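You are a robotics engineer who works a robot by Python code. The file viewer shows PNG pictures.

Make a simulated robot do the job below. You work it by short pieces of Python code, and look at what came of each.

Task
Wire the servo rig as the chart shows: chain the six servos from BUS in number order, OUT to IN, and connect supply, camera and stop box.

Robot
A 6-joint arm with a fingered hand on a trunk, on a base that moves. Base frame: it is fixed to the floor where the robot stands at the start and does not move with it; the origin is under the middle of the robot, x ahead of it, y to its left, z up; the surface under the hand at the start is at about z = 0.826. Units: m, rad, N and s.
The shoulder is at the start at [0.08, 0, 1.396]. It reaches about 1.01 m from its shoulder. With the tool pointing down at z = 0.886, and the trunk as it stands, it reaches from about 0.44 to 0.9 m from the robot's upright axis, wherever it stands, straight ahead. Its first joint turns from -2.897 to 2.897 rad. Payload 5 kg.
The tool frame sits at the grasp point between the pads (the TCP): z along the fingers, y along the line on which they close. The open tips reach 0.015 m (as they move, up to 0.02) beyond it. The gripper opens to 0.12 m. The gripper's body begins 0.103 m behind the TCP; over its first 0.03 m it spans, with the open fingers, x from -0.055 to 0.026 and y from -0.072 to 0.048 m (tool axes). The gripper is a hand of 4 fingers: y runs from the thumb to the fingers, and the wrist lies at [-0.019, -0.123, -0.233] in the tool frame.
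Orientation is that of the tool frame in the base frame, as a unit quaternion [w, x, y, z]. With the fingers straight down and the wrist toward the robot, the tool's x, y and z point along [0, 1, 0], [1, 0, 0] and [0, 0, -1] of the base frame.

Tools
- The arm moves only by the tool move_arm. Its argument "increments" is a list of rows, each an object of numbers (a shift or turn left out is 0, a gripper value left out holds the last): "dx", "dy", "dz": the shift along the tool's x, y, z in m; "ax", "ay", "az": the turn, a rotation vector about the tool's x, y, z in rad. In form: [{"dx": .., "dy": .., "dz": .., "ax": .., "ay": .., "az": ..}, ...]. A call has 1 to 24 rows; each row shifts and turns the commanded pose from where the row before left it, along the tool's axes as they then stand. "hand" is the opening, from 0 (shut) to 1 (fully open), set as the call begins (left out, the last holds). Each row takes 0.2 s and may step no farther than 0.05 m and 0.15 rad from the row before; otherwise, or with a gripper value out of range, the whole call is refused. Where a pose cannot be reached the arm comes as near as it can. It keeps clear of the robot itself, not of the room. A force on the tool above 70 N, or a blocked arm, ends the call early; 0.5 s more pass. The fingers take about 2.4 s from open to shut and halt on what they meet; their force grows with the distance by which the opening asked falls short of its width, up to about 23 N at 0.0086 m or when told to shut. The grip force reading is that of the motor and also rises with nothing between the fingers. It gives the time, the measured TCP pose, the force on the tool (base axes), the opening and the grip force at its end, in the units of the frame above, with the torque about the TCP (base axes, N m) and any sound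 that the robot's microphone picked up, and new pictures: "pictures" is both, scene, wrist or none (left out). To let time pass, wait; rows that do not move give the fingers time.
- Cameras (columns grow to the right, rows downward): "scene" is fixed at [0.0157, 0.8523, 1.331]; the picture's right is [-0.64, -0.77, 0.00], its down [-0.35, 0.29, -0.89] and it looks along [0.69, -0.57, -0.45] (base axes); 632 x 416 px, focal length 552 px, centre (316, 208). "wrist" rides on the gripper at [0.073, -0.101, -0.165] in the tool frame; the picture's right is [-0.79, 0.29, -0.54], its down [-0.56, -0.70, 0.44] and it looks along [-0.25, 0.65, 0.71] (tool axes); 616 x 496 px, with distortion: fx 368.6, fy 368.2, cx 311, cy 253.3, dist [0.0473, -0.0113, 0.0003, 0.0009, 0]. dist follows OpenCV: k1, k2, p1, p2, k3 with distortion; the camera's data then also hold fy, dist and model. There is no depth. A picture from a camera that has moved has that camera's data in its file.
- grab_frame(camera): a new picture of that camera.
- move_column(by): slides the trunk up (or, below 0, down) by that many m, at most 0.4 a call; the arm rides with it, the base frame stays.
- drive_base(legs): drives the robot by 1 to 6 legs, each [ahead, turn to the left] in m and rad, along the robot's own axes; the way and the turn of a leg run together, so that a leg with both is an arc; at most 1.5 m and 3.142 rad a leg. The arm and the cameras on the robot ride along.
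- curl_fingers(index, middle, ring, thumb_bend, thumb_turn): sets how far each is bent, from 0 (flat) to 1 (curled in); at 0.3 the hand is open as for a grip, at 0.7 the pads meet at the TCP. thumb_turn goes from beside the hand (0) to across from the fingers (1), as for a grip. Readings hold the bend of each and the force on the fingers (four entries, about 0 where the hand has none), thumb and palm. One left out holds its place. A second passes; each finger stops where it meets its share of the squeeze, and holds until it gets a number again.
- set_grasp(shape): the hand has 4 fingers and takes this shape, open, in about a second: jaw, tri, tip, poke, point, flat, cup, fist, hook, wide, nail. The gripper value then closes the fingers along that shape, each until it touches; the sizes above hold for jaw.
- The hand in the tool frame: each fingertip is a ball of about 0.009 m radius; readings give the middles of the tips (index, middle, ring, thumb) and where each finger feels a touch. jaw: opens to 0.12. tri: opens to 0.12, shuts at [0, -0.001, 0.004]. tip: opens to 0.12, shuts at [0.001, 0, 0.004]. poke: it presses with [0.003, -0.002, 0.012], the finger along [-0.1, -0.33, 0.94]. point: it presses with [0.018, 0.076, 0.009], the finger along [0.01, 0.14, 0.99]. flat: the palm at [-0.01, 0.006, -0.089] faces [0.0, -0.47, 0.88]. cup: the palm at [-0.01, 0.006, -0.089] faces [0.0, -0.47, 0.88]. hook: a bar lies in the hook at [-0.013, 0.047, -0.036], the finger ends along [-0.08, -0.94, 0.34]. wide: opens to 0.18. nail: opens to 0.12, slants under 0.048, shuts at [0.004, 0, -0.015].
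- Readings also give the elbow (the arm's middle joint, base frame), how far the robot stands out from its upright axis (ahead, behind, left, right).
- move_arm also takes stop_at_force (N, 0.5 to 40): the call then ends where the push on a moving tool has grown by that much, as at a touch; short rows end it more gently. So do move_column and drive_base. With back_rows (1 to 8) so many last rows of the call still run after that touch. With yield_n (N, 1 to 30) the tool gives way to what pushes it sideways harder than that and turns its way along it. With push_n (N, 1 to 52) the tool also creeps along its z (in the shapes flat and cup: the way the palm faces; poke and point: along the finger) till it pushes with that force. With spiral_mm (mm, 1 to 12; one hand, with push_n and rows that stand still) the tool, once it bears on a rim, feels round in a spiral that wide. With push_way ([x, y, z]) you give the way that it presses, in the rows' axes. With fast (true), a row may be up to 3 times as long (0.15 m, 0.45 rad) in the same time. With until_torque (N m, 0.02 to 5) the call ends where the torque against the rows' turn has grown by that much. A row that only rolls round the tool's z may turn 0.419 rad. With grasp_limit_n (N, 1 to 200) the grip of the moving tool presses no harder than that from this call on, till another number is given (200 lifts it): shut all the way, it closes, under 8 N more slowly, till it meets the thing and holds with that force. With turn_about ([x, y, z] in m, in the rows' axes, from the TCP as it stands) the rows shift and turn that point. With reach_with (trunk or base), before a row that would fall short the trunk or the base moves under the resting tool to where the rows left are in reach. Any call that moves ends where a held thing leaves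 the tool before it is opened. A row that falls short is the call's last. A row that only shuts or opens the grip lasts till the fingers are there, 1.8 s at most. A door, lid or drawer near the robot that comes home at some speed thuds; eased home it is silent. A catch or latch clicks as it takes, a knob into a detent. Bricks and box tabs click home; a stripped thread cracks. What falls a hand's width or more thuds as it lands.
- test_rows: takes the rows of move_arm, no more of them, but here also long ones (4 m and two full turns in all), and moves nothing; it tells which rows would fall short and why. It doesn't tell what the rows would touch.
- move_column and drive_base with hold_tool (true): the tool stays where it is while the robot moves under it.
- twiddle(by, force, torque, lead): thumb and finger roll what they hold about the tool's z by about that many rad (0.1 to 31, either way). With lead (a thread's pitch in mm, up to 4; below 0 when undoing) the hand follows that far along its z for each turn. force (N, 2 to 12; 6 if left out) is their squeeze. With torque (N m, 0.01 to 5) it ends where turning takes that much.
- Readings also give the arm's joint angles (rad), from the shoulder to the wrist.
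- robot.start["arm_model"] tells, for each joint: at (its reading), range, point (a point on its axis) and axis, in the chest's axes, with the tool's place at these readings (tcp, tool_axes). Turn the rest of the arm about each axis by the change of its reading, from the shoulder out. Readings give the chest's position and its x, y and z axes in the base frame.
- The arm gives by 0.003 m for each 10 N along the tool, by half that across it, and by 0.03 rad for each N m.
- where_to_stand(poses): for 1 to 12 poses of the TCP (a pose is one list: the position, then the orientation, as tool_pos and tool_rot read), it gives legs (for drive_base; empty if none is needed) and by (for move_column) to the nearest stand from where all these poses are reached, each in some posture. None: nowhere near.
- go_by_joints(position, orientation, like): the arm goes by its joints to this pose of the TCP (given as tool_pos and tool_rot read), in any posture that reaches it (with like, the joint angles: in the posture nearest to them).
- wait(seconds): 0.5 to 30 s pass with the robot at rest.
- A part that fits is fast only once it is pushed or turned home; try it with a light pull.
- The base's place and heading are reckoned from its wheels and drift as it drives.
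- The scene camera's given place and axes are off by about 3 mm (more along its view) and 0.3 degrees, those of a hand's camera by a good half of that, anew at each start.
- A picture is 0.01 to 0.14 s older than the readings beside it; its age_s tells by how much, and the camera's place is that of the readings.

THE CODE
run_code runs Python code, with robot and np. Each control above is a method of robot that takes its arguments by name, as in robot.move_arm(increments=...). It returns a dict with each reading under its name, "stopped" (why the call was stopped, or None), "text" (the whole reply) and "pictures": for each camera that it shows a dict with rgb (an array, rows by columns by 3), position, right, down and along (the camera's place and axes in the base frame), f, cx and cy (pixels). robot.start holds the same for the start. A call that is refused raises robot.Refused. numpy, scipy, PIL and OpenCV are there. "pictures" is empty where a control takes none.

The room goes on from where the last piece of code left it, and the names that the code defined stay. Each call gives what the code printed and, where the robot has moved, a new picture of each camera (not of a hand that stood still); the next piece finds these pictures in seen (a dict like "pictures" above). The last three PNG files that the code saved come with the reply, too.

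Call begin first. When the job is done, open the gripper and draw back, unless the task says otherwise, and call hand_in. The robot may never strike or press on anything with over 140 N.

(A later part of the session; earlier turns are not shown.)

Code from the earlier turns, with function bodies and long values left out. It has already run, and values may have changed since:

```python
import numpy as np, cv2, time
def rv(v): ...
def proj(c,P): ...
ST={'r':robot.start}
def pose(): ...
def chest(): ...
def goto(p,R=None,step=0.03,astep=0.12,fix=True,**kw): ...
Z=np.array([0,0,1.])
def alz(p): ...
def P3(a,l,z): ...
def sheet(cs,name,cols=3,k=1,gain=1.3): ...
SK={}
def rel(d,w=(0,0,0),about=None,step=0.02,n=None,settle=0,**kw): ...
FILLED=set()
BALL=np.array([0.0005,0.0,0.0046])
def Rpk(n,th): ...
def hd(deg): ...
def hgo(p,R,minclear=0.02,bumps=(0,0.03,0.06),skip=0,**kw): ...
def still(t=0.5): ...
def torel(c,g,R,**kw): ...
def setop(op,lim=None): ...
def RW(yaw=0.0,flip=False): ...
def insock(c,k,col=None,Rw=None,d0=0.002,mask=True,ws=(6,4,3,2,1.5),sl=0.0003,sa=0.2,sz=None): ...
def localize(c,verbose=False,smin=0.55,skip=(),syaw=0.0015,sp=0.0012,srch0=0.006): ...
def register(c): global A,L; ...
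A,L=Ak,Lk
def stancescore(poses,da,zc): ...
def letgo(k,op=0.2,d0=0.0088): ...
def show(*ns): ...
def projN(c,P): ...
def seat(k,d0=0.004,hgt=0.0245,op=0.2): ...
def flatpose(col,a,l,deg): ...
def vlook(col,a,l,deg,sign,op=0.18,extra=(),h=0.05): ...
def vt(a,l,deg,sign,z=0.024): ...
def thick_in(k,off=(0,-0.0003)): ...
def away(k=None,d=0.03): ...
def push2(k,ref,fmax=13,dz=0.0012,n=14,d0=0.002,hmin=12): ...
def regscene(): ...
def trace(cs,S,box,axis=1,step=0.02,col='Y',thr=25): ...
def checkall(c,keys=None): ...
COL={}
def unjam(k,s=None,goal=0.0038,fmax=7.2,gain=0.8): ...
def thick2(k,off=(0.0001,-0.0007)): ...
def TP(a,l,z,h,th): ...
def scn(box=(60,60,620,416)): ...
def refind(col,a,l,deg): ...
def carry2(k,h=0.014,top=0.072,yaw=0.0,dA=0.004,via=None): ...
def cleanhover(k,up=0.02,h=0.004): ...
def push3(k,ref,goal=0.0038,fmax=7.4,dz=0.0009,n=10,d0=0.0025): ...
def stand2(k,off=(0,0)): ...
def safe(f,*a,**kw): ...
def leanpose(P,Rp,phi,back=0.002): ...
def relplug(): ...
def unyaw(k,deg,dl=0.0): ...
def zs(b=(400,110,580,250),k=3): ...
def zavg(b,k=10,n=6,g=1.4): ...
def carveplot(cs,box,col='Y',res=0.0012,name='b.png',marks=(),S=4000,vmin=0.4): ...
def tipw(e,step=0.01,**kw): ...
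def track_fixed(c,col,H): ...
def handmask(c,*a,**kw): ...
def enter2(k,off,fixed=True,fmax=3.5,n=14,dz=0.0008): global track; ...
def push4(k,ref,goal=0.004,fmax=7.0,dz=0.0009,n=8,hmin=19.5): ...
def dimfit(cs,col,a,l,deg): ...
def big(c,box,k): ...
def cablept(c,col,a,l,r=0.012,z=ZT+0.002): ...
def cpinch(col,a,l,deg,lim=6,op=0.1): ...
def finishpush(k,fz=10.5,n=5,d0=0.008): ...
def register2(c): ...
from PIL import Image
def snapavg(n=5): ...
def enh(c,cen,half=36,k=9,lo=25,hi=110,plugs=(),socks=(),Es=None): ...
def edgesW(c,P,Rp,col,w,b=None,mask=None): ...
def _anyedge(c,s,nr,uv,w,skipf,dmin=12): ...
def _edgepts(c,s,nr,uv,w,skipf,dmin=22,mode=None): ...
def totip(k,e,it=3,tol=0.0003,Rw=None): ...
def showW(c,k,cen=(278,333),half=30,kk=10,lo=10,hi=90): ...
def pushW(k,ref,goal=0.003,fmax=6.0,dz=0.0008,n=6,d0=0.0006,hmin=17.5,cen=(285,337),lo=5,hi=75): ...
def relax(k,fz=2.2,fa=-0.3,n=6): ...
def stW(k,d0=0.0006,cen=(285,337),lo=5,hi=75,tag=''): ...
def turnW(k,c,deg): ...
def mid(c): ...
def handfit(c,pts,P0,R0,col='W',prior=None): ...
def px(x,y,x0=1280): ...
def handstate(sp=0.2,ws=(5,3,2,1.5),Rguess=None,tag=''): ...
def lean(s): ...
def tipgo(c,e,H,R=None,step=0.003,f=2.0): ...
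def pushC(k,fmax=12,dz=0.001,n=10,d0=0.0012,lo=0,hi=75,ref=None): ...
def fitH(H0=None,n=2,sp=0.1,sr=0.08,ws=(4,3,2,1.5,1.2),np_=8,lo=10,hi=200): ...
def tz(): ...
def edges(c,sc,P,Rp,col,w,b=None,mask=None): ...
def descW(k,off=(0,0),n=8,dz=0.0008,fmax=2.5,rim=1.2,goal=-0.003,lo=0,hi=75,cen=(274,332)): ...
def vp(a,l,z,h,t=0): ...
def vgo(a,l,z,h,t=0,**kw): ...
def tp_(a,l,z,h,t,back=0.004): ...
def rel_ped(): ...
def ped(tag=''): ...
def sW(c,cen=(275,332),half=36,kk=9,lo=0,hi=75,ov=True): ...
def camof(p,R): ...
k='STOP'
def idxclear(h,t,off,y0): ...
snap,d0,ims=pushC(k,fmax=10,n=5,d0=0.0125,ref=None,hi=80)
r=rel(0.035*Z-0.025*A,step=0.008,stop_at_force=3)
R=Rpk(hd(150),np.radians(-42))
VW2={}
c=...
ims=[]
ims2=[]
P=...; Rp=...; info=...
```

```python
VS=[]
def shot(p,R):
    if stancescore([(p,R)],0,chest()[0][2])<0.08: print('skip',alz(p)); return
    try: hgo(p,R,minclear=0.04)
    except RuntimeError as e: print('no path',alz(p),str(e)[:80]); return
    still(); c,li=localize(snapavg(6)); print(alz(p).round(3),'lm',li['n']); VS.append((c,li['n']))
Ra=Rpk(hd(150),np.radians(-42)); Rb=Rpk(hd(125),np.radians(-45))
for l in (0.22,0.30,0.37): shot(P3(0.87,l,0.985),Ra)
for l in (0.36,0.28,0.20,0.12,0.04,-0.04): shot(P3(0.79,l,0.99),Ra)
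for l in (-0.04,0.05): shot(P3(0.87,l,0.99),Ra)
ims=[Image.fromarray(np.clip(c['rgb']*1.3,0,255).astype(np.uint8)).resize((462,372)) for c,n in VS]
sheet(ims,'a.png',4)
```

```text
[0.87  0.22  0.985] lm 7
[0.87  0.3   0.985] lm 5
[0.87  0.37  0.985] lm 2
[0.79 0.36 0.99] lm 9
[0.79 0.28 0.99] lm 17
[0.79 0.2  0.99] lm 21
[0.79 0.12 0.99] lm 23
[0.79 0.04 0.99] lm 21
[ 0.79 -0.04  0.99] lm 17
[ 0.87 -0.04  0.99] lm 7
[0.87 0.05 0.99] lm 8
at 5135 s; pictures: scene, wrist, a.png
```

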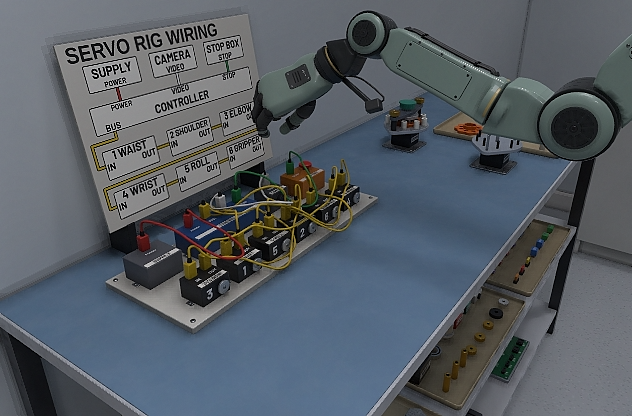

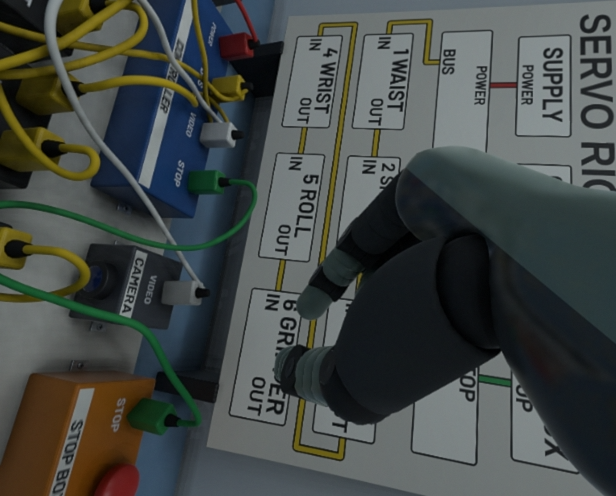

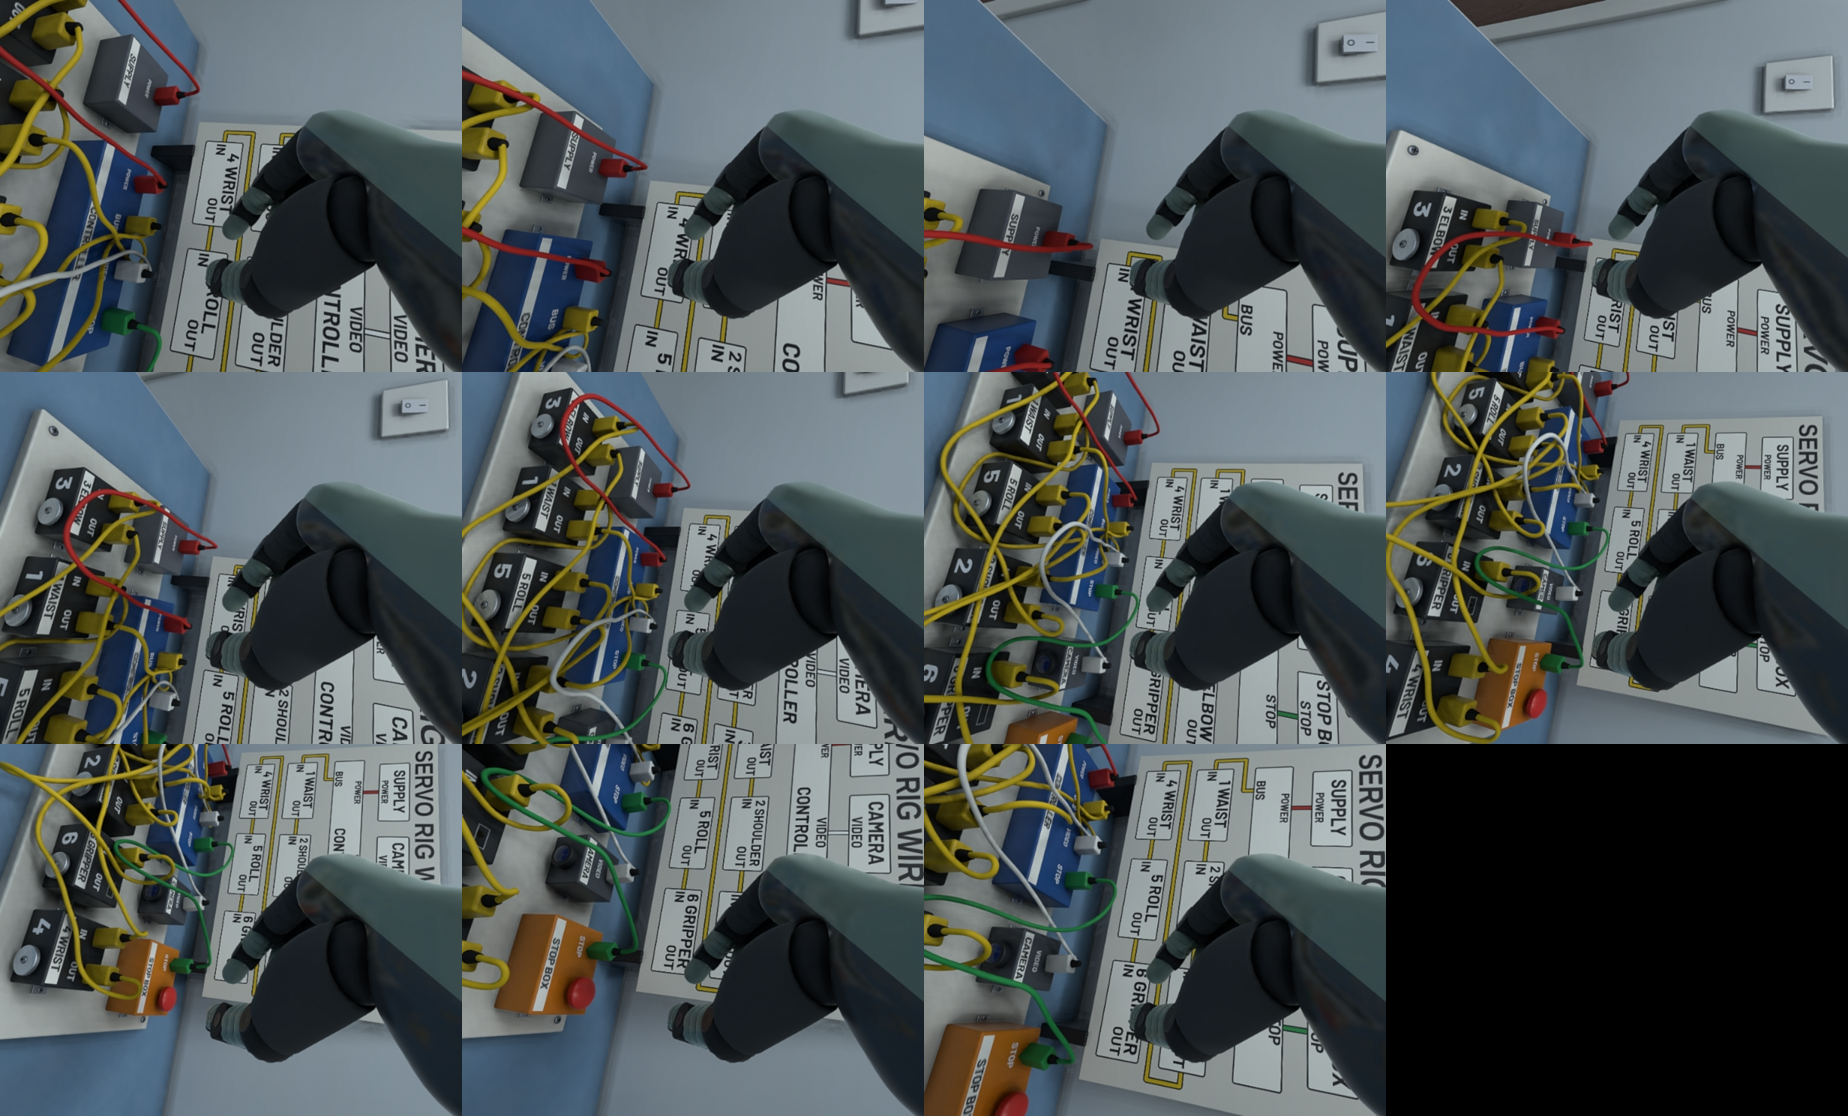

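```python
import time
YAWS={'SBOX':np.radians(133-180),'STOP':np.radians(9)}
NOM={'Y':0.009,'W':0.0057,'G':0.0135,'R':0.009,'Rs':0.009}
def fitall(VS,keys,minlm=5,sa=0.04):
    out={}
    for kk in keys:
        col=COL.get(kk,'Y'); res=[]
        for j,(c,nl) in enumerate(VS):
            if nl<minlm: continue
            u=proj(c,SK[kk][1]); u2=proj(c,SK[kk][1]+0.03*Z)
            if not all(20<x[0]<596 and 20<x[1]<476 for x in (u,u2)): continue
            try: P,Rp,info=insock(c,kk,col=col,Rw=RW(YAWS.get(kk,0)),d0=NOM[col],sa=sa,sz=0.04 if col in 'YW' else 0.15,ws=(3,2,1.5))
            except Exception as e: continue
            x=info['x']
            if info['n']>=25: res.append((j,x[0]*1000,np.degrees(x[4]),-np.degrees(x[3]),np.degrees(x[5]),info['n'],info['med'],P,Rp))
        out[kk]=res
        if res:
            a=np.array([r[1:5] for r in res]); print('%-6s'%kk,'median depth %.1f lean %.1f %.1f yaw %.0f |'%tuple(np.median(a,axis=0)),' '.join('%d:%.1f(%d,%.2f)'%(r[0],r[1],r[5],r[6]) for r in res))
        else: print(kk,'none')
    return out
keys=[kk for kk in SK if kk in FILLED]
OUT=fitall(VS,keys)
```

```text
3IN    median depth 9.4 lean 0.5 -0.1 yaw -1 | 1:9.7(54,0.03) 3:9.0(55,0.10) 4:9.3(51,0.15) 5:9.5(51,0.12)
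3OUT   median depth 9.4 lean -0.6 0.1 yaw 1 | 0:9.7(76,0.07) 3:8.9(55,0.10) 4:9.1(51,0.11) 5:9.8(43,0.13)
1IN    median depth 8.9 lean -0.6 -1.2 yaw -1 | 0:9.3(67,0.07) 3:8.8(61,0.08) 4:8.7(61,0.16) 5:8.9(47,0.14) 6:9.2(49,0.16)
1OUT   median depth 9.2 lean 0.2 -0.2 yaw 2 | 4:9.0(57,0.13) 5:9.2(54,0.08) 6:9.3(50,0.13)
5IN    median depth 9.1 lean 0.4 -0.2 yaw 2 | 4:9.0(69,0.11) 5:9.0(54,0.14) 6:9.2(48,0.24) 7:9.1(59,0.18)
5OUT   median depth 9.2 lean 0.6 -0.3 yaw -1 | 5:8.7(74,0.15) 6:9.2(60,0.11) 7:9.3(53,0.13)
2IN    median depth 9.2 lean -1.3 0.0 yaw -0 | 5:9.2(56,0.12) 6:9.0(52,0.27) 7:10.2(31,0.18) 8:10.3(36,0.42) 10:9.0(55,0.08)
2OUT   median depth 9.2 lean -0.3 0.7 yaw -0 | 5:9.2(70,0.17) 6:8.8(60,0.10) 7:9.3(56,0.12) 8:9.2(51,0.11)
6IN    median depth 9.3 lean -0.1 0.9 yaw -1 | 6:9.8(47,0.10) 7:9.5(48,0.17) 8:9.2(35,0.18) 9:9.1(54,0.12)
4IN    median depth 8.7 lean 0.8 3.8 yaw -1 | 7:8.8(62,0.05) 8:8.6(62,0.08)
4OUT   median depth 9.1 lean 1.4 -0.0 yaw -1 | 7:9.4(57,0.07) 8:8.8(38,0.13)
SUP    median depth 9.1 lean -0.0 0.2 yaw -6 | 0:9.3(53,0.05) 1:9.3(59,0.05) 3:9.0(41,0.04) 4:9.0(44,0.02) 5:9.1(42,0.07) 6:9.1(41,0.06)
POWER  median depth 8.9 lean 0.8 0.9 yaw 7 | 0:9.4(51,0.15) 1:7.4(52,0.13) 3:10.4(43,0.10) 4:7.8(28,0.15) 5:9.5(38,0.07) 6:8.7(37,0.18) 7:8.7(37,0.15) 8:8.9(34,0.10) 10:9.1(52,0.11)
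BUS    median depth 8.3 lean 0.7 1.9 yaw -0 | 0:8.2(46,0.10) 1:8.4(59,0.09) 4:8.2(37,0.08) 5:7.9(29,0.13) 6:10.8(27,0.16) 7:9.9(34,0.18) 8:8.8(35,0.10) 10:8.0(41,0.24)
VIDEO  median depth 4.8 lean 1.3 -0.4 yaw 0 | 0:4.9(56,0.21) 4:4.9(44,0.10) 5:4.5(41,0.19) 6:4.3(34,0.11) 7:4.8(35,0.15) 8:4.8(34,0.13) 9:5.2(45,0.11) 10:5.1(48,0.10)
STOP   median depth 13.4 lean 0.1 0.0 yaw 1 | 0:13.6(71,0.13) 5:13.5(46,0.06) 6:13.4(46,0.05) 7:13.3(42,0.03) 8:13.1(42,0.06) 9:13.6(55,0.09) 10:13.4(57,0.04)
CAM    median depth 5.0 lean 0.4 4.9 yaw -0 | 6:5.0(42,0.14) 7:4.9(37,0.11) 8:4.8(39,0.19) 9:5.1(46,0.28) 10:5.1(53,0.10)
SBOX   median depth 13.3 lean -0.7 0.6 yaw -1 | 7:13.2(50,0.11) 8:13.1(45,0.06) 9:13.5(59,0.11) 10:13.4(69,0.09)
at 5135 s; pictures: none, as the robot has not moved
```

```python
k='CAM'; ST['col']='W'; ST['Rw']=RW(0); R=Rpk(hd(180),np.radians(-42))@rv([-0.03,0,0.03])
print(alz(R[:,1]))
R=Rpk(hd(179),np.radians(-42))
setop(0.185)
B=SK[k][1]+P3(0,0.0012,0.0195); g=B-R@BALL
hgo(g-R[:,2]*0.05+0.035*Z,R,minclear=0.03); goto(g-R[:,2]*0.04,R,step=0.008,stop_at_force=3); still(); c=snapavg(2); register(c)
r=goto(g-R[:,2]*0.018,R,step=0.005,stop_at_force=3); F=still(); print(r['stopped'],ST['r'].get('touch'),alz(F).round(1))
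c,li=localize(snapavg(6),skip=(k,)); P,Rp,info=insock(c,k,d0=0.005,sa=0.05,sz=0.04,ws=(3,2,1.5)); print(info['txt'],li['n'])
sheet([enh(c,(275,340),half=50,k=6,lo=0,hi=100,plugs=[(P,Rp,'W')],socks=[k]),zs((200,140,380,280),4)],'a.png',2)
```

```text
[0.0022 0.9991 0.0424]
loc [-0.2  1.2 -0.5] rot [0.  0.6 0.9] sd [0.06 0.1  0.13] n 16 med err 0.12 max 0.30
None None [ 0.4 -0.2  0.2]
depth 5.2 off [-0.1  0. ] top leans (A,L) -4.4 2.3 yaw -2.2 sd [1.1 1.5 1.8] n=47 med 0.11 13
at 5142 s; pictures: scene, wrist, a.png
```

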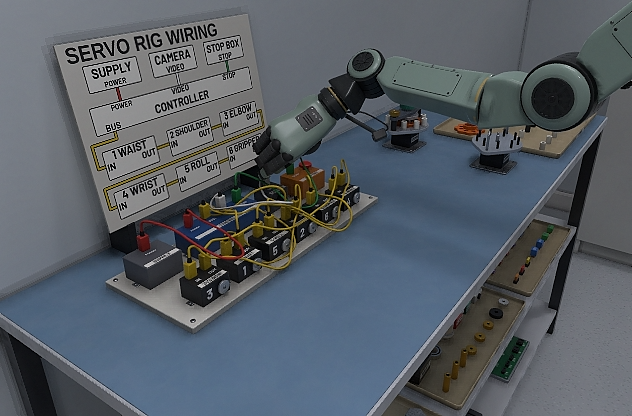

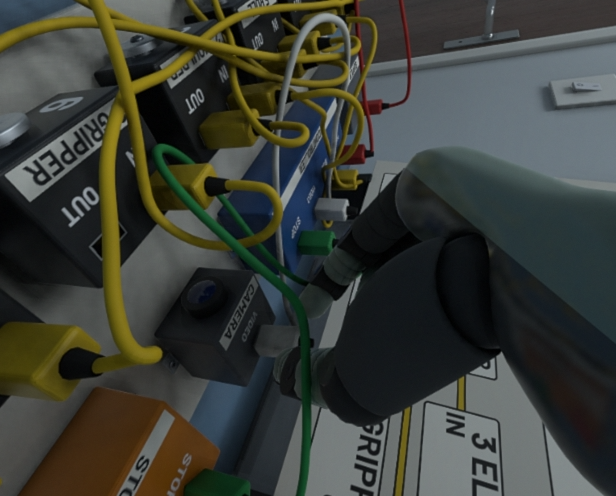

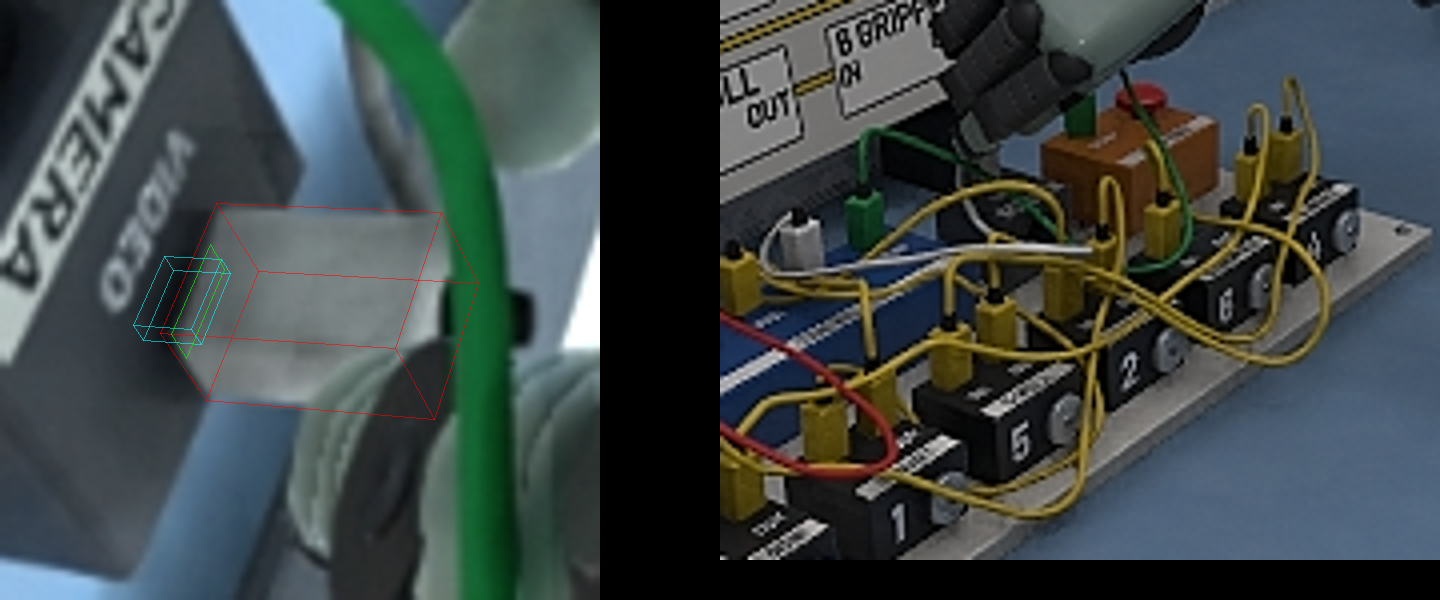

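```python
def straddle(k,R,hgt,off=(0,0),f=2.5):
    tp=np.array(ST['r']['fingertips']); mo=(tp[0]+tp[3])/2; m=np.array([0.001,mo[1],0.0043]); g=SK[k][1]+P3(off[0],off[1],hgt)-R@m
    for back in (0.011,0.005,0,0):
        c,li=localize(snapavg(2),skip=(k,)); gg=g-R[:,2]*back
        if back==0 and np.linalg.norm(gg-c['tool'][0])<0.0007: break
        r=torel(c,gg,R,step=0.003,settle=2,stop_at_force=f); F=still(); print('  back',back,r['stopped'] and 'STOP',ST['r'].get('touch'),ST['r']['finger forces'],alz(F).round(1))
        if r['stopped'] or max(ST['r']['finger forces'])>2.0: break
    c,li=localize(snapavg(4),skip=(k,)); print('  off',(alz(c['tool'][0]-g)*1000).round(1)); return c
c=straddle(k,R,0.0195,off=(0,0.0012))
P,Rp,info=insock(c,k,d0=0.005,sa=0.05,sz=0.04,ws=(3,2,1.5)); print(info['txt'])
sheet([enh(c,(290,333),half=44,k=7,lo=0,hi=90,plugs=[(P,Rp,'W')],socks=[k]),zs((230,150,310,220),8)],'a.png',2)
```

```text
back 0.011 None None [0.0, 0.1, 0.1, 0.1, 0.1, 0.0] [ 0.  -0.2  0. ]
  back 0.005 None None [0.0, 0.0, 0.0, 0.0, 0.1, 0.0] [0.1 0.1 0.4]
  back 0 None None [0.1, 0.0, 0.0, 0.0, 0.0, 0.0] [ 0.2 -0.5  1. ]
  back 0 None None [0.0, 0.1, 0.0, 0.0, 0.0, 0.1] [ 0.1 -0.3  0. ]
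  off [-0.8  0.2 -0.1]
depth 5.3 off [-0.2  0.3] top leans (A,L) -2.1 2.9 yaw -1.0 sd [1.5 2.1 2. ] n=33 med 0.35
at 5148 s; pictures: scene, wrist, a.png
```

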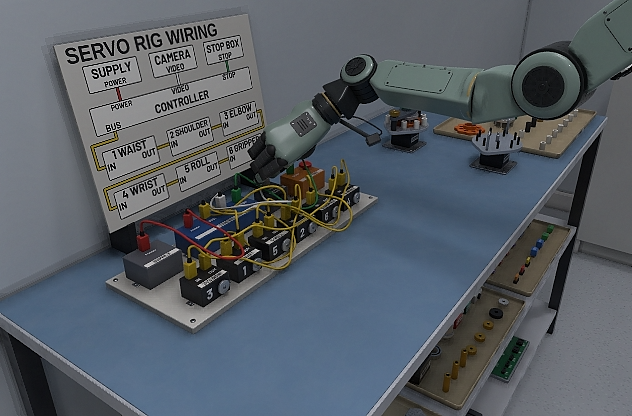

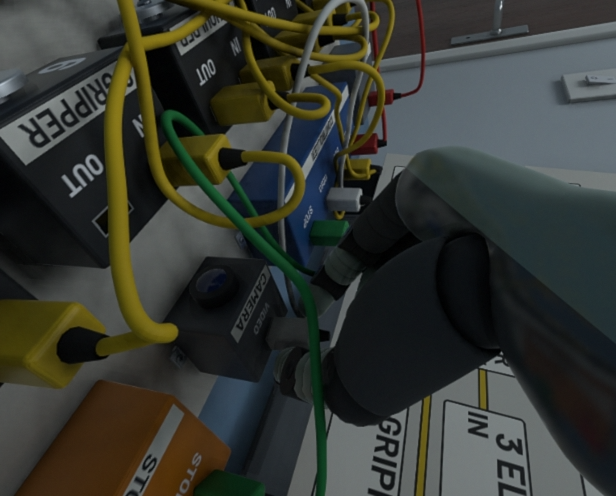

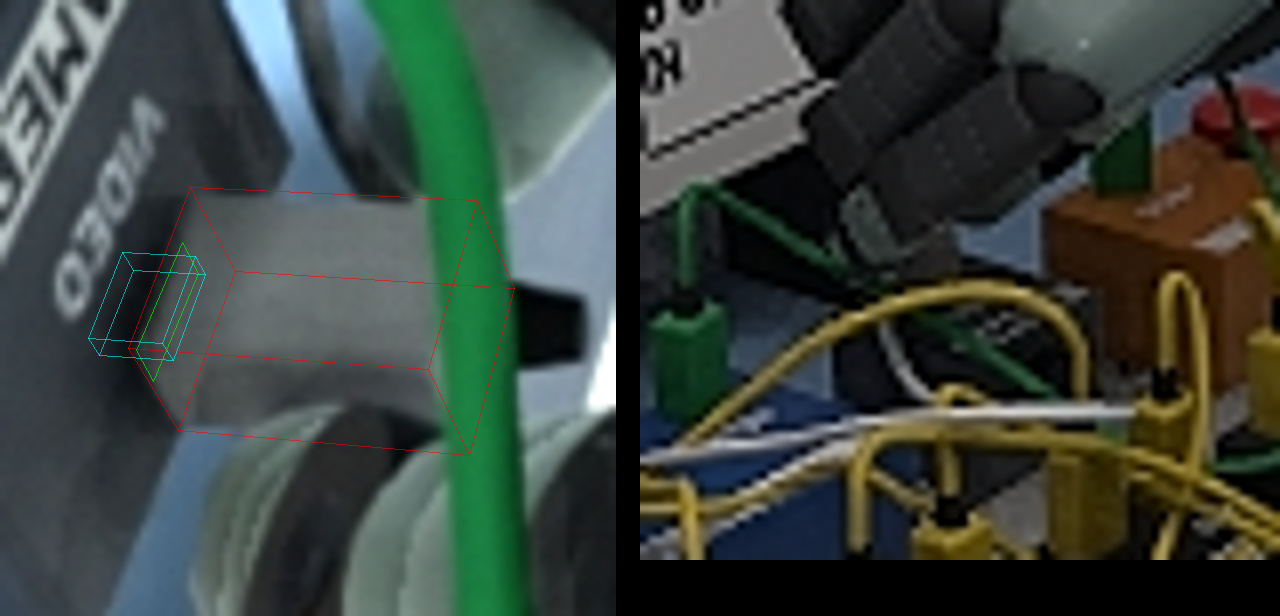

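```python
def repress(k,d0,fmax=11,n=12,lo=0,hi=80,lean=0.0):
    ST['heard']=[]; setop(0,12); still(1.5); s=stW(k,d0=d0,hi=hi,tag='grip'); ims=[s['im']]; F=s['F']
    if min(ST['r']['finger forces'][0],ST['r']['finger forces'][4])<8: print('weak grip'); return ims
    for i in range(n):
        lat=np.clip((F[:2]-np.array([0,lean]))*0.0003,-0.0007,0.0007); rel(P3(lat[0],lat[1],-0.0012 if F[2]<fmax-2 else -0.0008),n=2,settle=1); F=alz(still())
        print('   F',F.round(1),ST['heard'])
        if F[2]>fmax: break
    s=stW(k,d0=d0+0.0006,hi=hi,tag='pressed'); ims.append(s['im']); return ims
def release(k,d0,op=0.16,fz=4.0,hi=80):
    for i in range(8):
        F=alz(still())
        if F[2]<fz+0.8 and np.hypot(*F[:2])<0.7: break
        rel(P3(*np.clip(F[:2]*0.0003,-0.0006,0.0006),np.clip((F[2]-fz)*0.00035,0,0.002)),n=2,settle=1)
    s=stW(k,d0=d0,hi=hi,tag='eased'); setop(op); still(1.0); print('open',ST['r'].get('touch'),ST['r']['finger forces'],ST['heard'])
    c,li=localize(snapavg(6),skip=(k,)); P,Rp,info=insock(c,k,d0=d0,sa=0.04,sz=0.04,ws=(3,2,1.5)); print(info['txt'])
    return [s['im'],enh(c,(285,337),half=30,k=8,lo=5,hi=hi,plugs=[(P,Rp,ST['col'])],socks=[k])]
ims=repress(k,0.005)
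sheet(ims,'a.png',4)
```

```text
grip pinch [ 0.5 -0.8 19.6] F [-0.1  1.8  0.8] ff 10.0 12.3 depth 5.4 lean 1 -3 yaw -4 n 25 lm 11
   F [0.1 1.3 2.3] []
   F [-0.2  1.9  3.8] []
   F [-0.1  2.   5.7] []
   F [-0.3  1.1  5.8] []
   F [-1.6  0.3  7.7] []
   F [-0.8  0.7 10.2] []
   F [-1.6 -0.  10.5] []
   F [-2.  -0.5 10.3] []
   F [-0.9  0.8 11.7] []
pressed pinch [-1.5  2.1 17.6] F [-0.6  1.1 12.4] ff 12.5 13.9 depth 5.7 lean -0 1 yaw -0 n 26 lm 10
at 5164 s; pictures: scene, wrist, a.png
```

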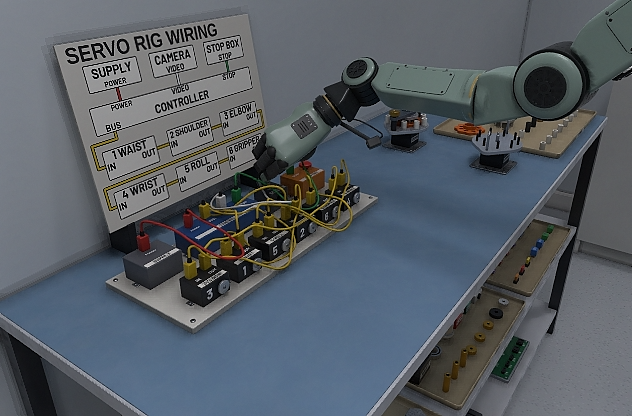

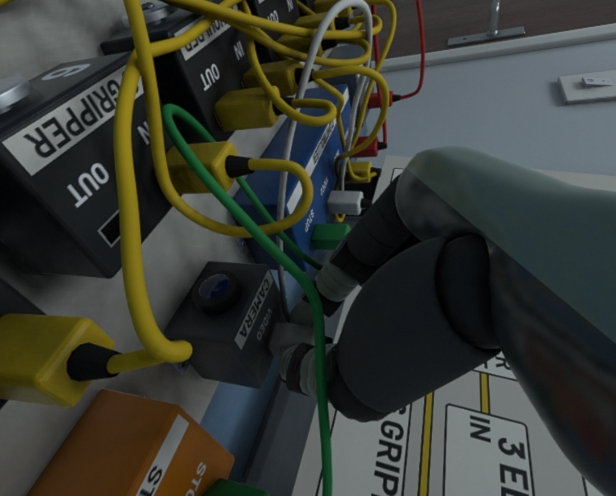

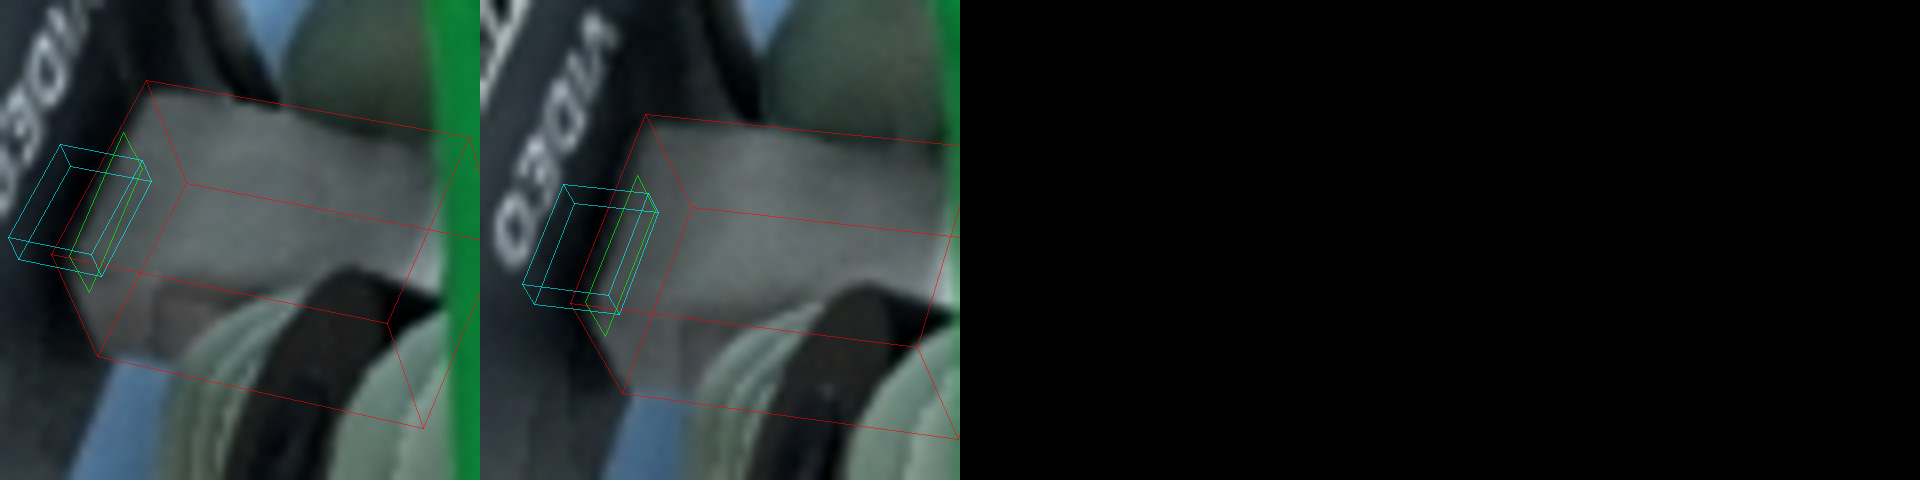

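```python
ims=release(k,0.0057,op=0.175)
sheet(ims,'a.png',4)
```

```text
eased pinch [-1.6  1.8 17.7] F [-0.2 -0.3  3.8] ff 12.3 13.6 depth 5.7 lean -1 1 yaw -1 n 27 lm 11
open [None, None, None, [0.001, -0.0099, 0.0057]] [0.0, 0.0, 0.1, 0.0, 2.7, 0.0] []
depth 4.4 off [-0.3  0.4] top leans (A,L) -4.2 5.3 yaw -0.7 sd [1.3 1.8 2.1] n=27 med 0.17
at 5177 s; pictures: scene, wrist, a.png
```

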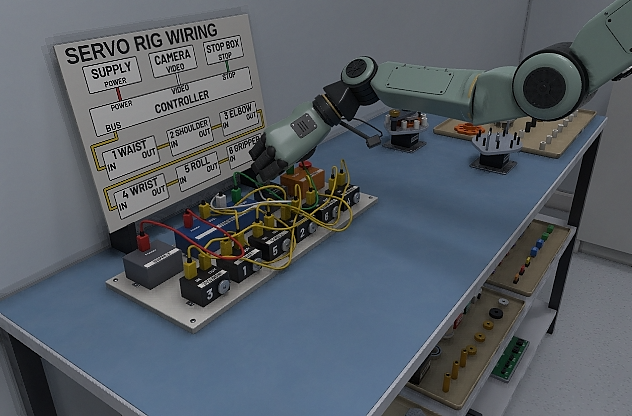

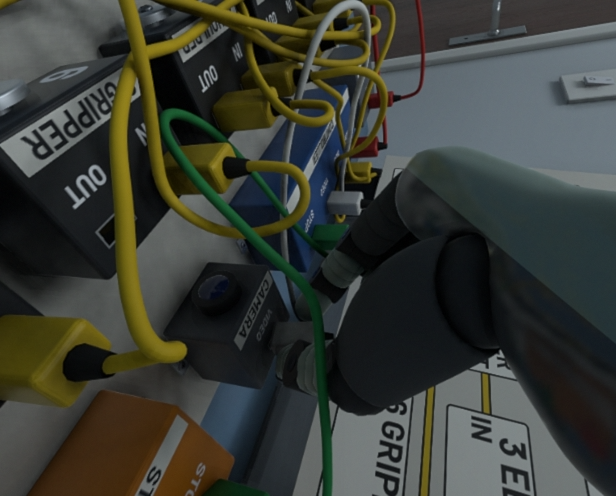

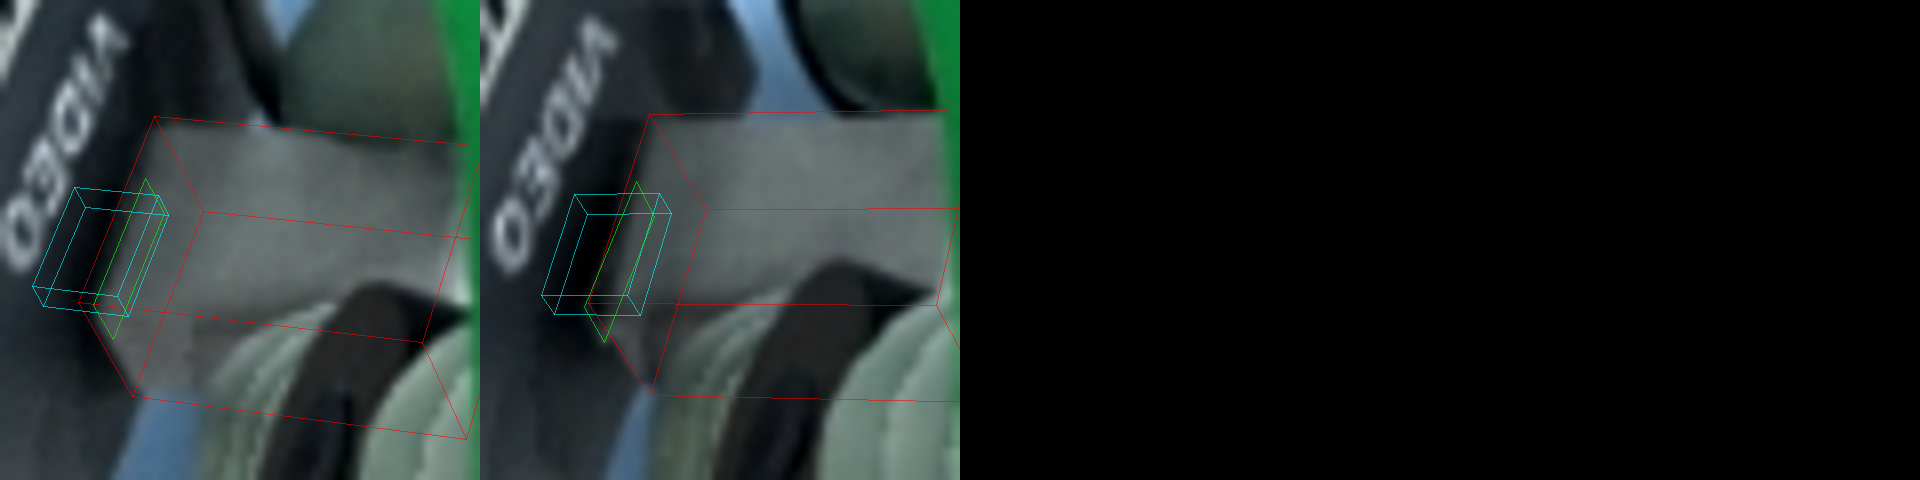

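```python
def tcpoff(k,n=2):
    c,li=localize(snapavg(n),skip=(k,)); return alz(c['tool'][0]+c['tool'][1]@np.array([0.001,0,0.0043])-SK[k][1])*1000,c
e,c=tcpoff(k); print(e.round(1),ST['r']['fingertips'])
rel(-L*0.003,step=0.001,settle=1); still(); e,c=tcpoff(k); print(e.round(1),ST['r']['fingertips'],ST['r'].get('touch'),ST['r']['finger forces'])
```

```text
[-2.6  5.1 17.4] [[0.0021, 0.0184, 0.0052], [-0.0116, -0.004, -0.0589], [-0.0331, -0.0079, -0.0688], [0.0002, -0.0184, 0.004]]
[-2.3  3.3 16.9] [[0.0021, 0.0184, 0.0052], [-0.0105, -0.004, -0.0572], [-0.0336, -0.0086, -0.0677], [0.0001, -0.0177, 0.0035]] [None, None, None, [0.0009, -0.0081, 0.005]] [0.0, 0.0, 0.1, 0.0, 1.6, 0.1]
at 5178 s; pictures: scene, wrist
```

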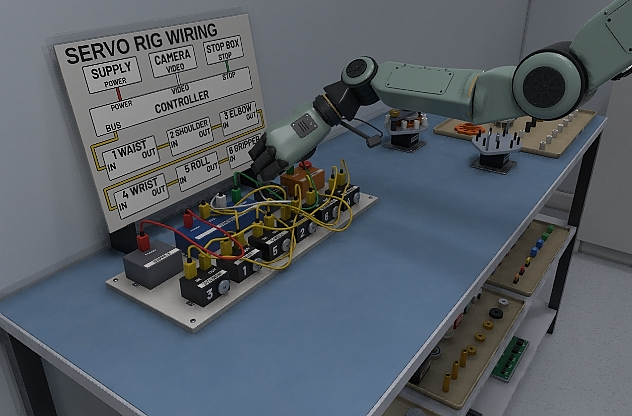

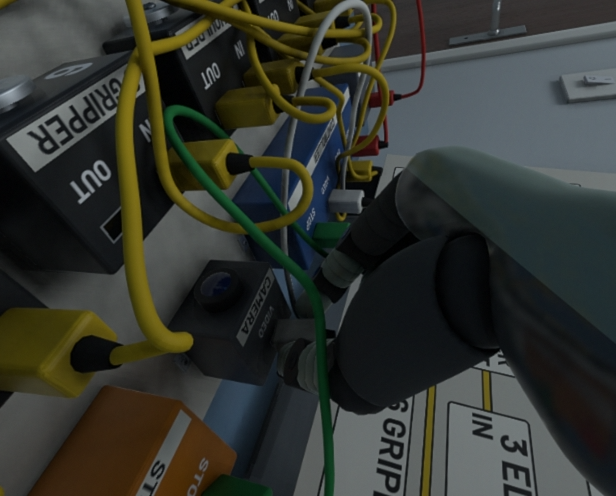

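```python
def centre(k,h=None,off=(0,0),it=3):
    for i in range(it):
        e,c=tcpoff(k); d=np.array([off[0]-e[0],off[1]-e[1],0 if h is None else h-e[2]])
        if np.abs(d).max()<0.6: break
        rel(P3(*d)*0.0009,step=0.001,settle=2)
    e,c=tcpoff(k); print('tcp',e.round(1),ST['r'].get('touch'),ST['r']['finger forces']); return e
def repress2(k,d0,fmax=10,n=10,hi=80,off=(0,0.5),lim=12):
    ST['heard']=[]; setop(0,lim); still(1.5); s=stW(k,d0=d0,hi=hi,tag='grip'); ims=[s['im']]; F=s['F']
    if min(ST['r']['finger forces'][0],ST['r']['finger forces'][4])<0.6*lim: print('weak grip'); return ims
    for i in range(n):
        e,c=tcpoff(k); lat=np.clip((np.array(off)-e[:2])*0.0006,-0.0008,0.0008); rel(P3(lat[0],lat[1],-0.0012 if F[2]<fmax-2 else -0.0008),n=2,settle=1); F=alz(still())
        print('   tcp',e.round(1),'F',F.round(1),ST['heard'])
        if F[2]>fmax or np.hypot(*F[:2])>4.5: break
    s=stW(k,d0=d0+0.0006,hi=hi,tag='pressed'); ims.append(s['im']); return ims
setop(0.19); centre(k,h=20,off=(0,1.0))
ims=repress2(k,0.005,off=(0,1.0)); sheet(ims,'a.png',4)
```

```text
tcp [ 0.   0.9 19.5] None [0.1, 0.0, 0.1, 0.1, 0.0, 0.0]
grip pinch [ 0.8  0.6 19.7] F [-0.6  0.6  0. ] ff 11.9 11.4 depth 5.2 lean 0 -1 yaw -3 n 26 lm 11
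   tcp [ 0.6  0.7 19.6] F [0.3 1.5 1.5] []
   tcp [-0.2  0.5 19. ] F [0.4 1.3 2.8] []
   tcp [-0.3  0.7 18.9] F [-0.2  1.1  4.2] []
   tcp [-0.4  1.  18.6] F [-0.   1.2  5.7] []
   tcp [-0.2  1.4 18. ] F [-1.   2.1  6.8] []
   tcp [ 0.1  1.3 17.5] F [-1.   1.7  8.8] []
   tcp [ 0.2  1.2 17.3] F [-1.4  1.6  9.6] []
   tcp [-0.   0.8 17. ] F [-1.5  2.1 10.7] []
pressed pinch [ 0.6  1.3 17.8] F [-2.   2.3 10.4] ff 13.3 11.9 depth 5.6 lean -0 -1 yaw -2 n 25 lm 11
at 5196 s; pictures: scene, wrist, a.png
```

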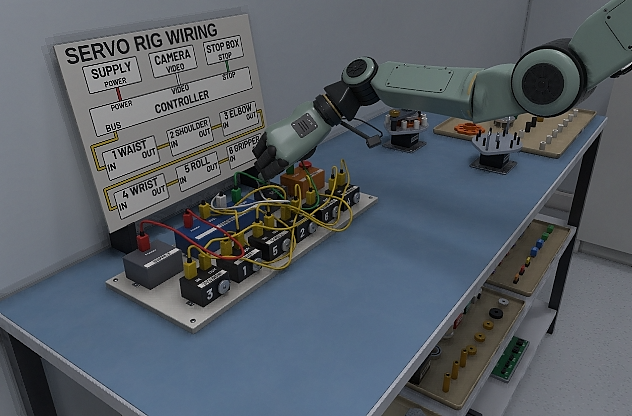

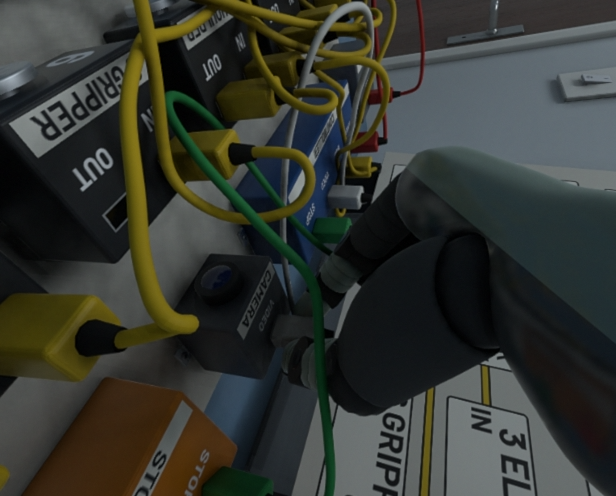

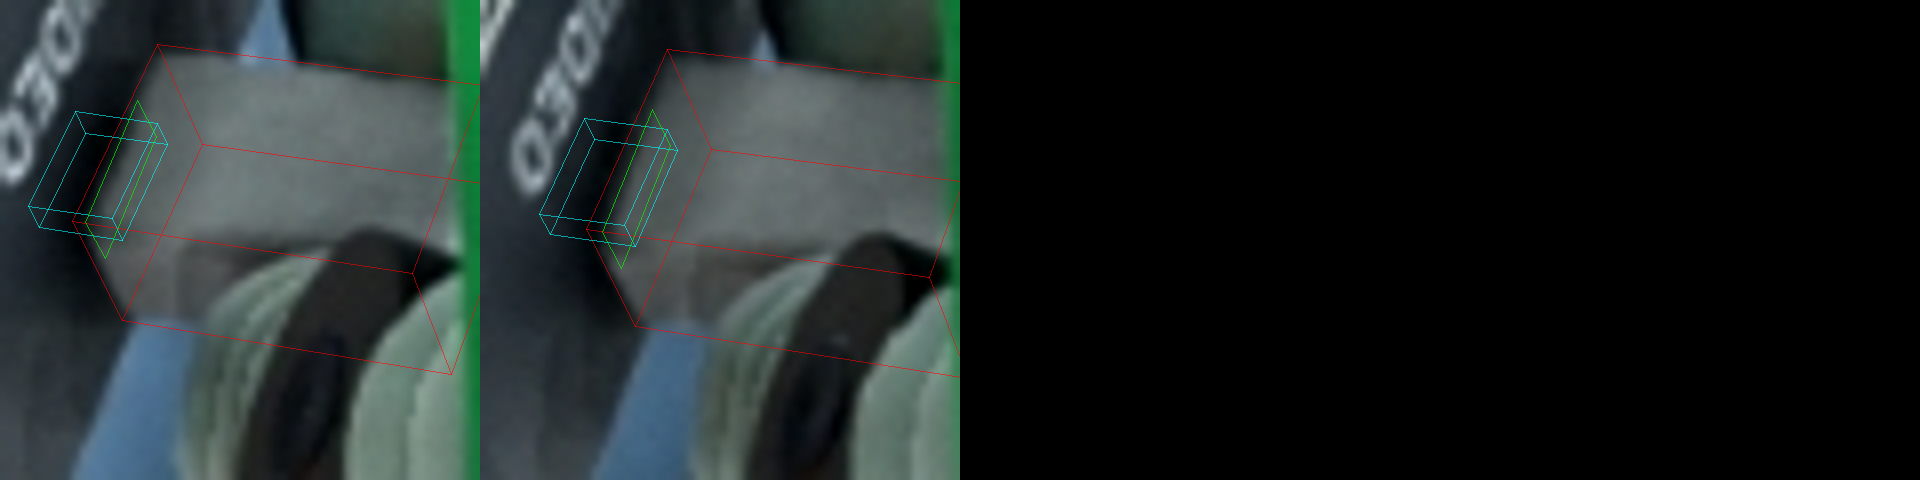

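```python
def release2(k,d0,op=0.18,fz=3.0,hi=80,off=(0,0.5)):
    for i in range(8):
        F=alz(still()); e,c=tcpoff(k); lat=np.clip((np.array(off)-e[:2])*0.0006,-0.0008,0.0008)
        if F[2]<fz+0.8: break
        rel(P3(lat[0],lat[1],np.clip((F[2]-fz)*0.00035,0,0.002)),n=2,settle=1)
    print('eased tcp',e.round(1),F.round(1)); setop(0,4); still(0.7); s=stW(k,d0=d0,hi=hi,tag='4N'); setop(op); still(1.0); e,c=tcpoff(k,6); print('open',e.round(1),ST['r'].get('touch'),ST['r']['finger forces'],ST['heard'])
    P,Rp,info=insock(c,k,d0=d0,sa=0.04,sz=0.04,ws=(3,2,1.5)); print(info['txt'])
    return [s['im'],enh(c,(285,337),half=30,k=8,lo=5,hi=hi,plugs=[(P,Rp,ST['col'])],socks=[k])]
ims=release2(k,0.0057,op=0.2,off=(0,0.8)); sheet(ims,'a.png',4)
```

```text
eased tcp [ 0.2  0.6 17.7] [-1.   1.3  3.4]
4N pinch [ 1.6 -0.1 18.3] F [-0.7  0.6  3.6] ff 5.4 4.9 depth 5.9 lean -0 -1 yaw -2 n 26 lm 11
open [ 1.  -0.1 16.5] None [0.1, 0.0, 0.0, 0.0, 0.2, 0.1] []
depth 5.4 off [-0.1 -0.1] top leans (A,L) 0.0 -0.1 yaw -1.3 sd [1.4 2.  2.1] n=24 med 0.27
at 5206 s; pictures: scene, wrist, a.png
```

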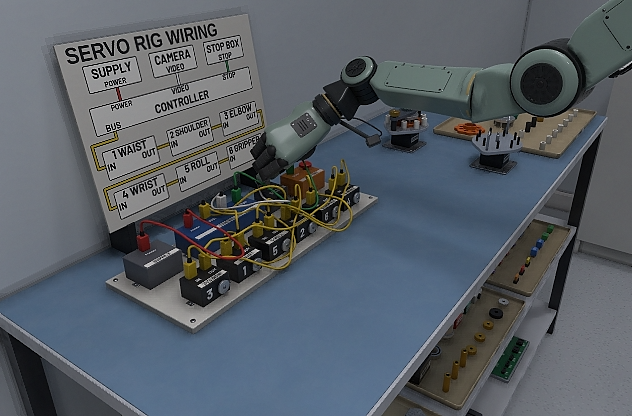

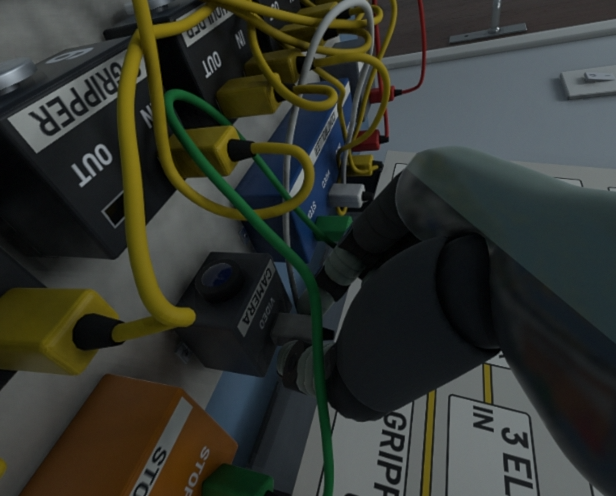

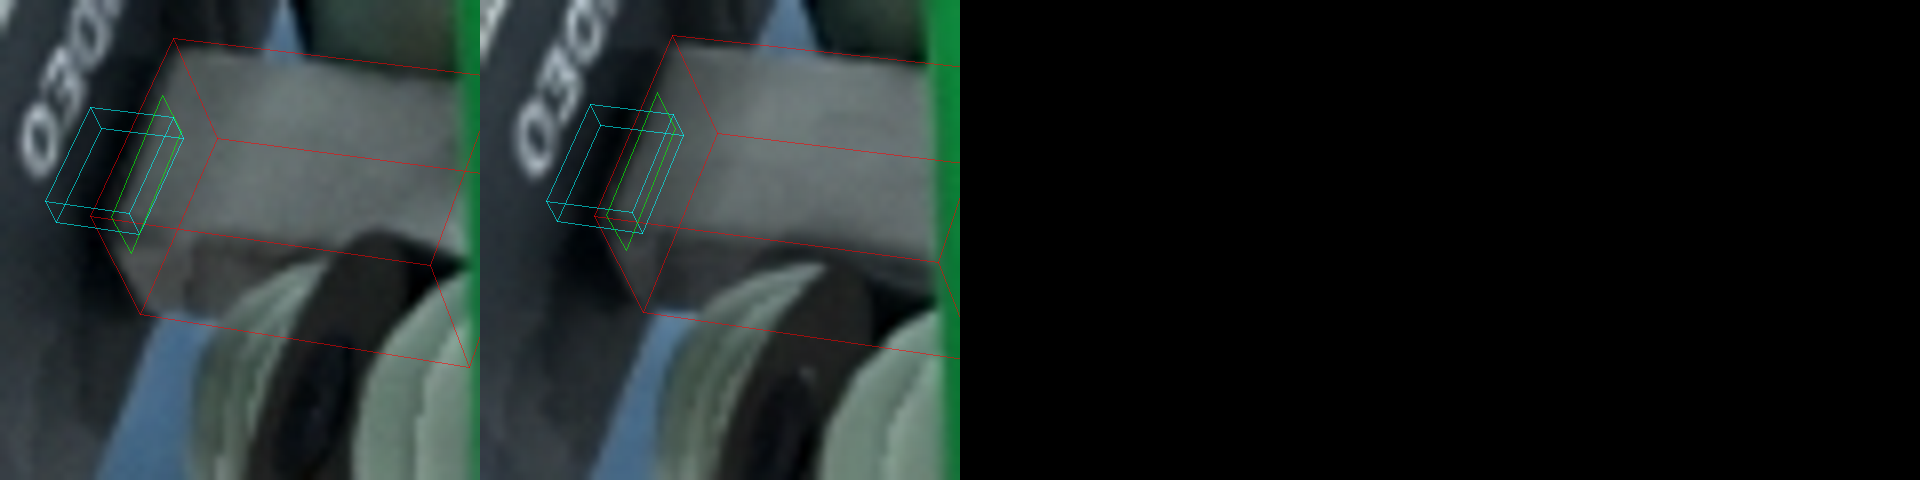

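```python
def backout(k):
    R=pose()[1]
    for d in (-R[:,2]*0.012-0.003*A,-R[:,2]*0.02-0.003*A,-R[:,2]*0.02+0.012*Z):
        r=rel(d,step=0.004,stop_at_force=3); F=still(); print(r['stopped'],ST['r'].get('touch'),alz(F).round(1),ST['heard'])
        if r['stopped']: raise RuntimeError('met something')
    rel(0.035*Z-0.015*A,step=0.008,stop_at_force=3)
backout(k)
VS=[]
for l in (0.05,0.12,0.18): shot(P3(0.87,l,0.985),Ra)
OUT=fitall(VS,['CAM','VIDEO','BUS','STOP','SBOX'])
```

```text
None None [-0.1  0.2  0.3] []
None None [-0.  -0.  -0.2] []
None None [ 0.2 -0.3 -0.2] []
[0.87  0.05  0.985] lm 7
[0.87  0.12  0.985] lm 6
[0.87  0.18  0.985] lm 8
CAM    median depth 5.5 lean 1.5 1.2 yaw 0 | 0:5.4(54,0.14) 1:5.6(57,0.23)
VIDEO  median depth 5.5 lean 0.9 -2.8 yaw -2 | 0:5.7(47,0.12) 1:5.5(50,0.16) 2:4.9(52,0.22)
BUS    median depth 8.1 lean 1.3 1.8 yaw 1 | 0:7.9(41,0.18) 1:8.1(46,0.14) 2:8.3(43,0.08)
STOP   median depth 13.4 lean -1.1 -0.0 yaw -2 | 0:13.5(57,0.06) 1:13.2(60,0.07) 2:13.4(65,0.10)
SBOX   median depth 13.4 lean -0.9 1.0 yaw 1 | 0:13.4(69,0.11)
at 5220 s; pictures: scene, wrist
```

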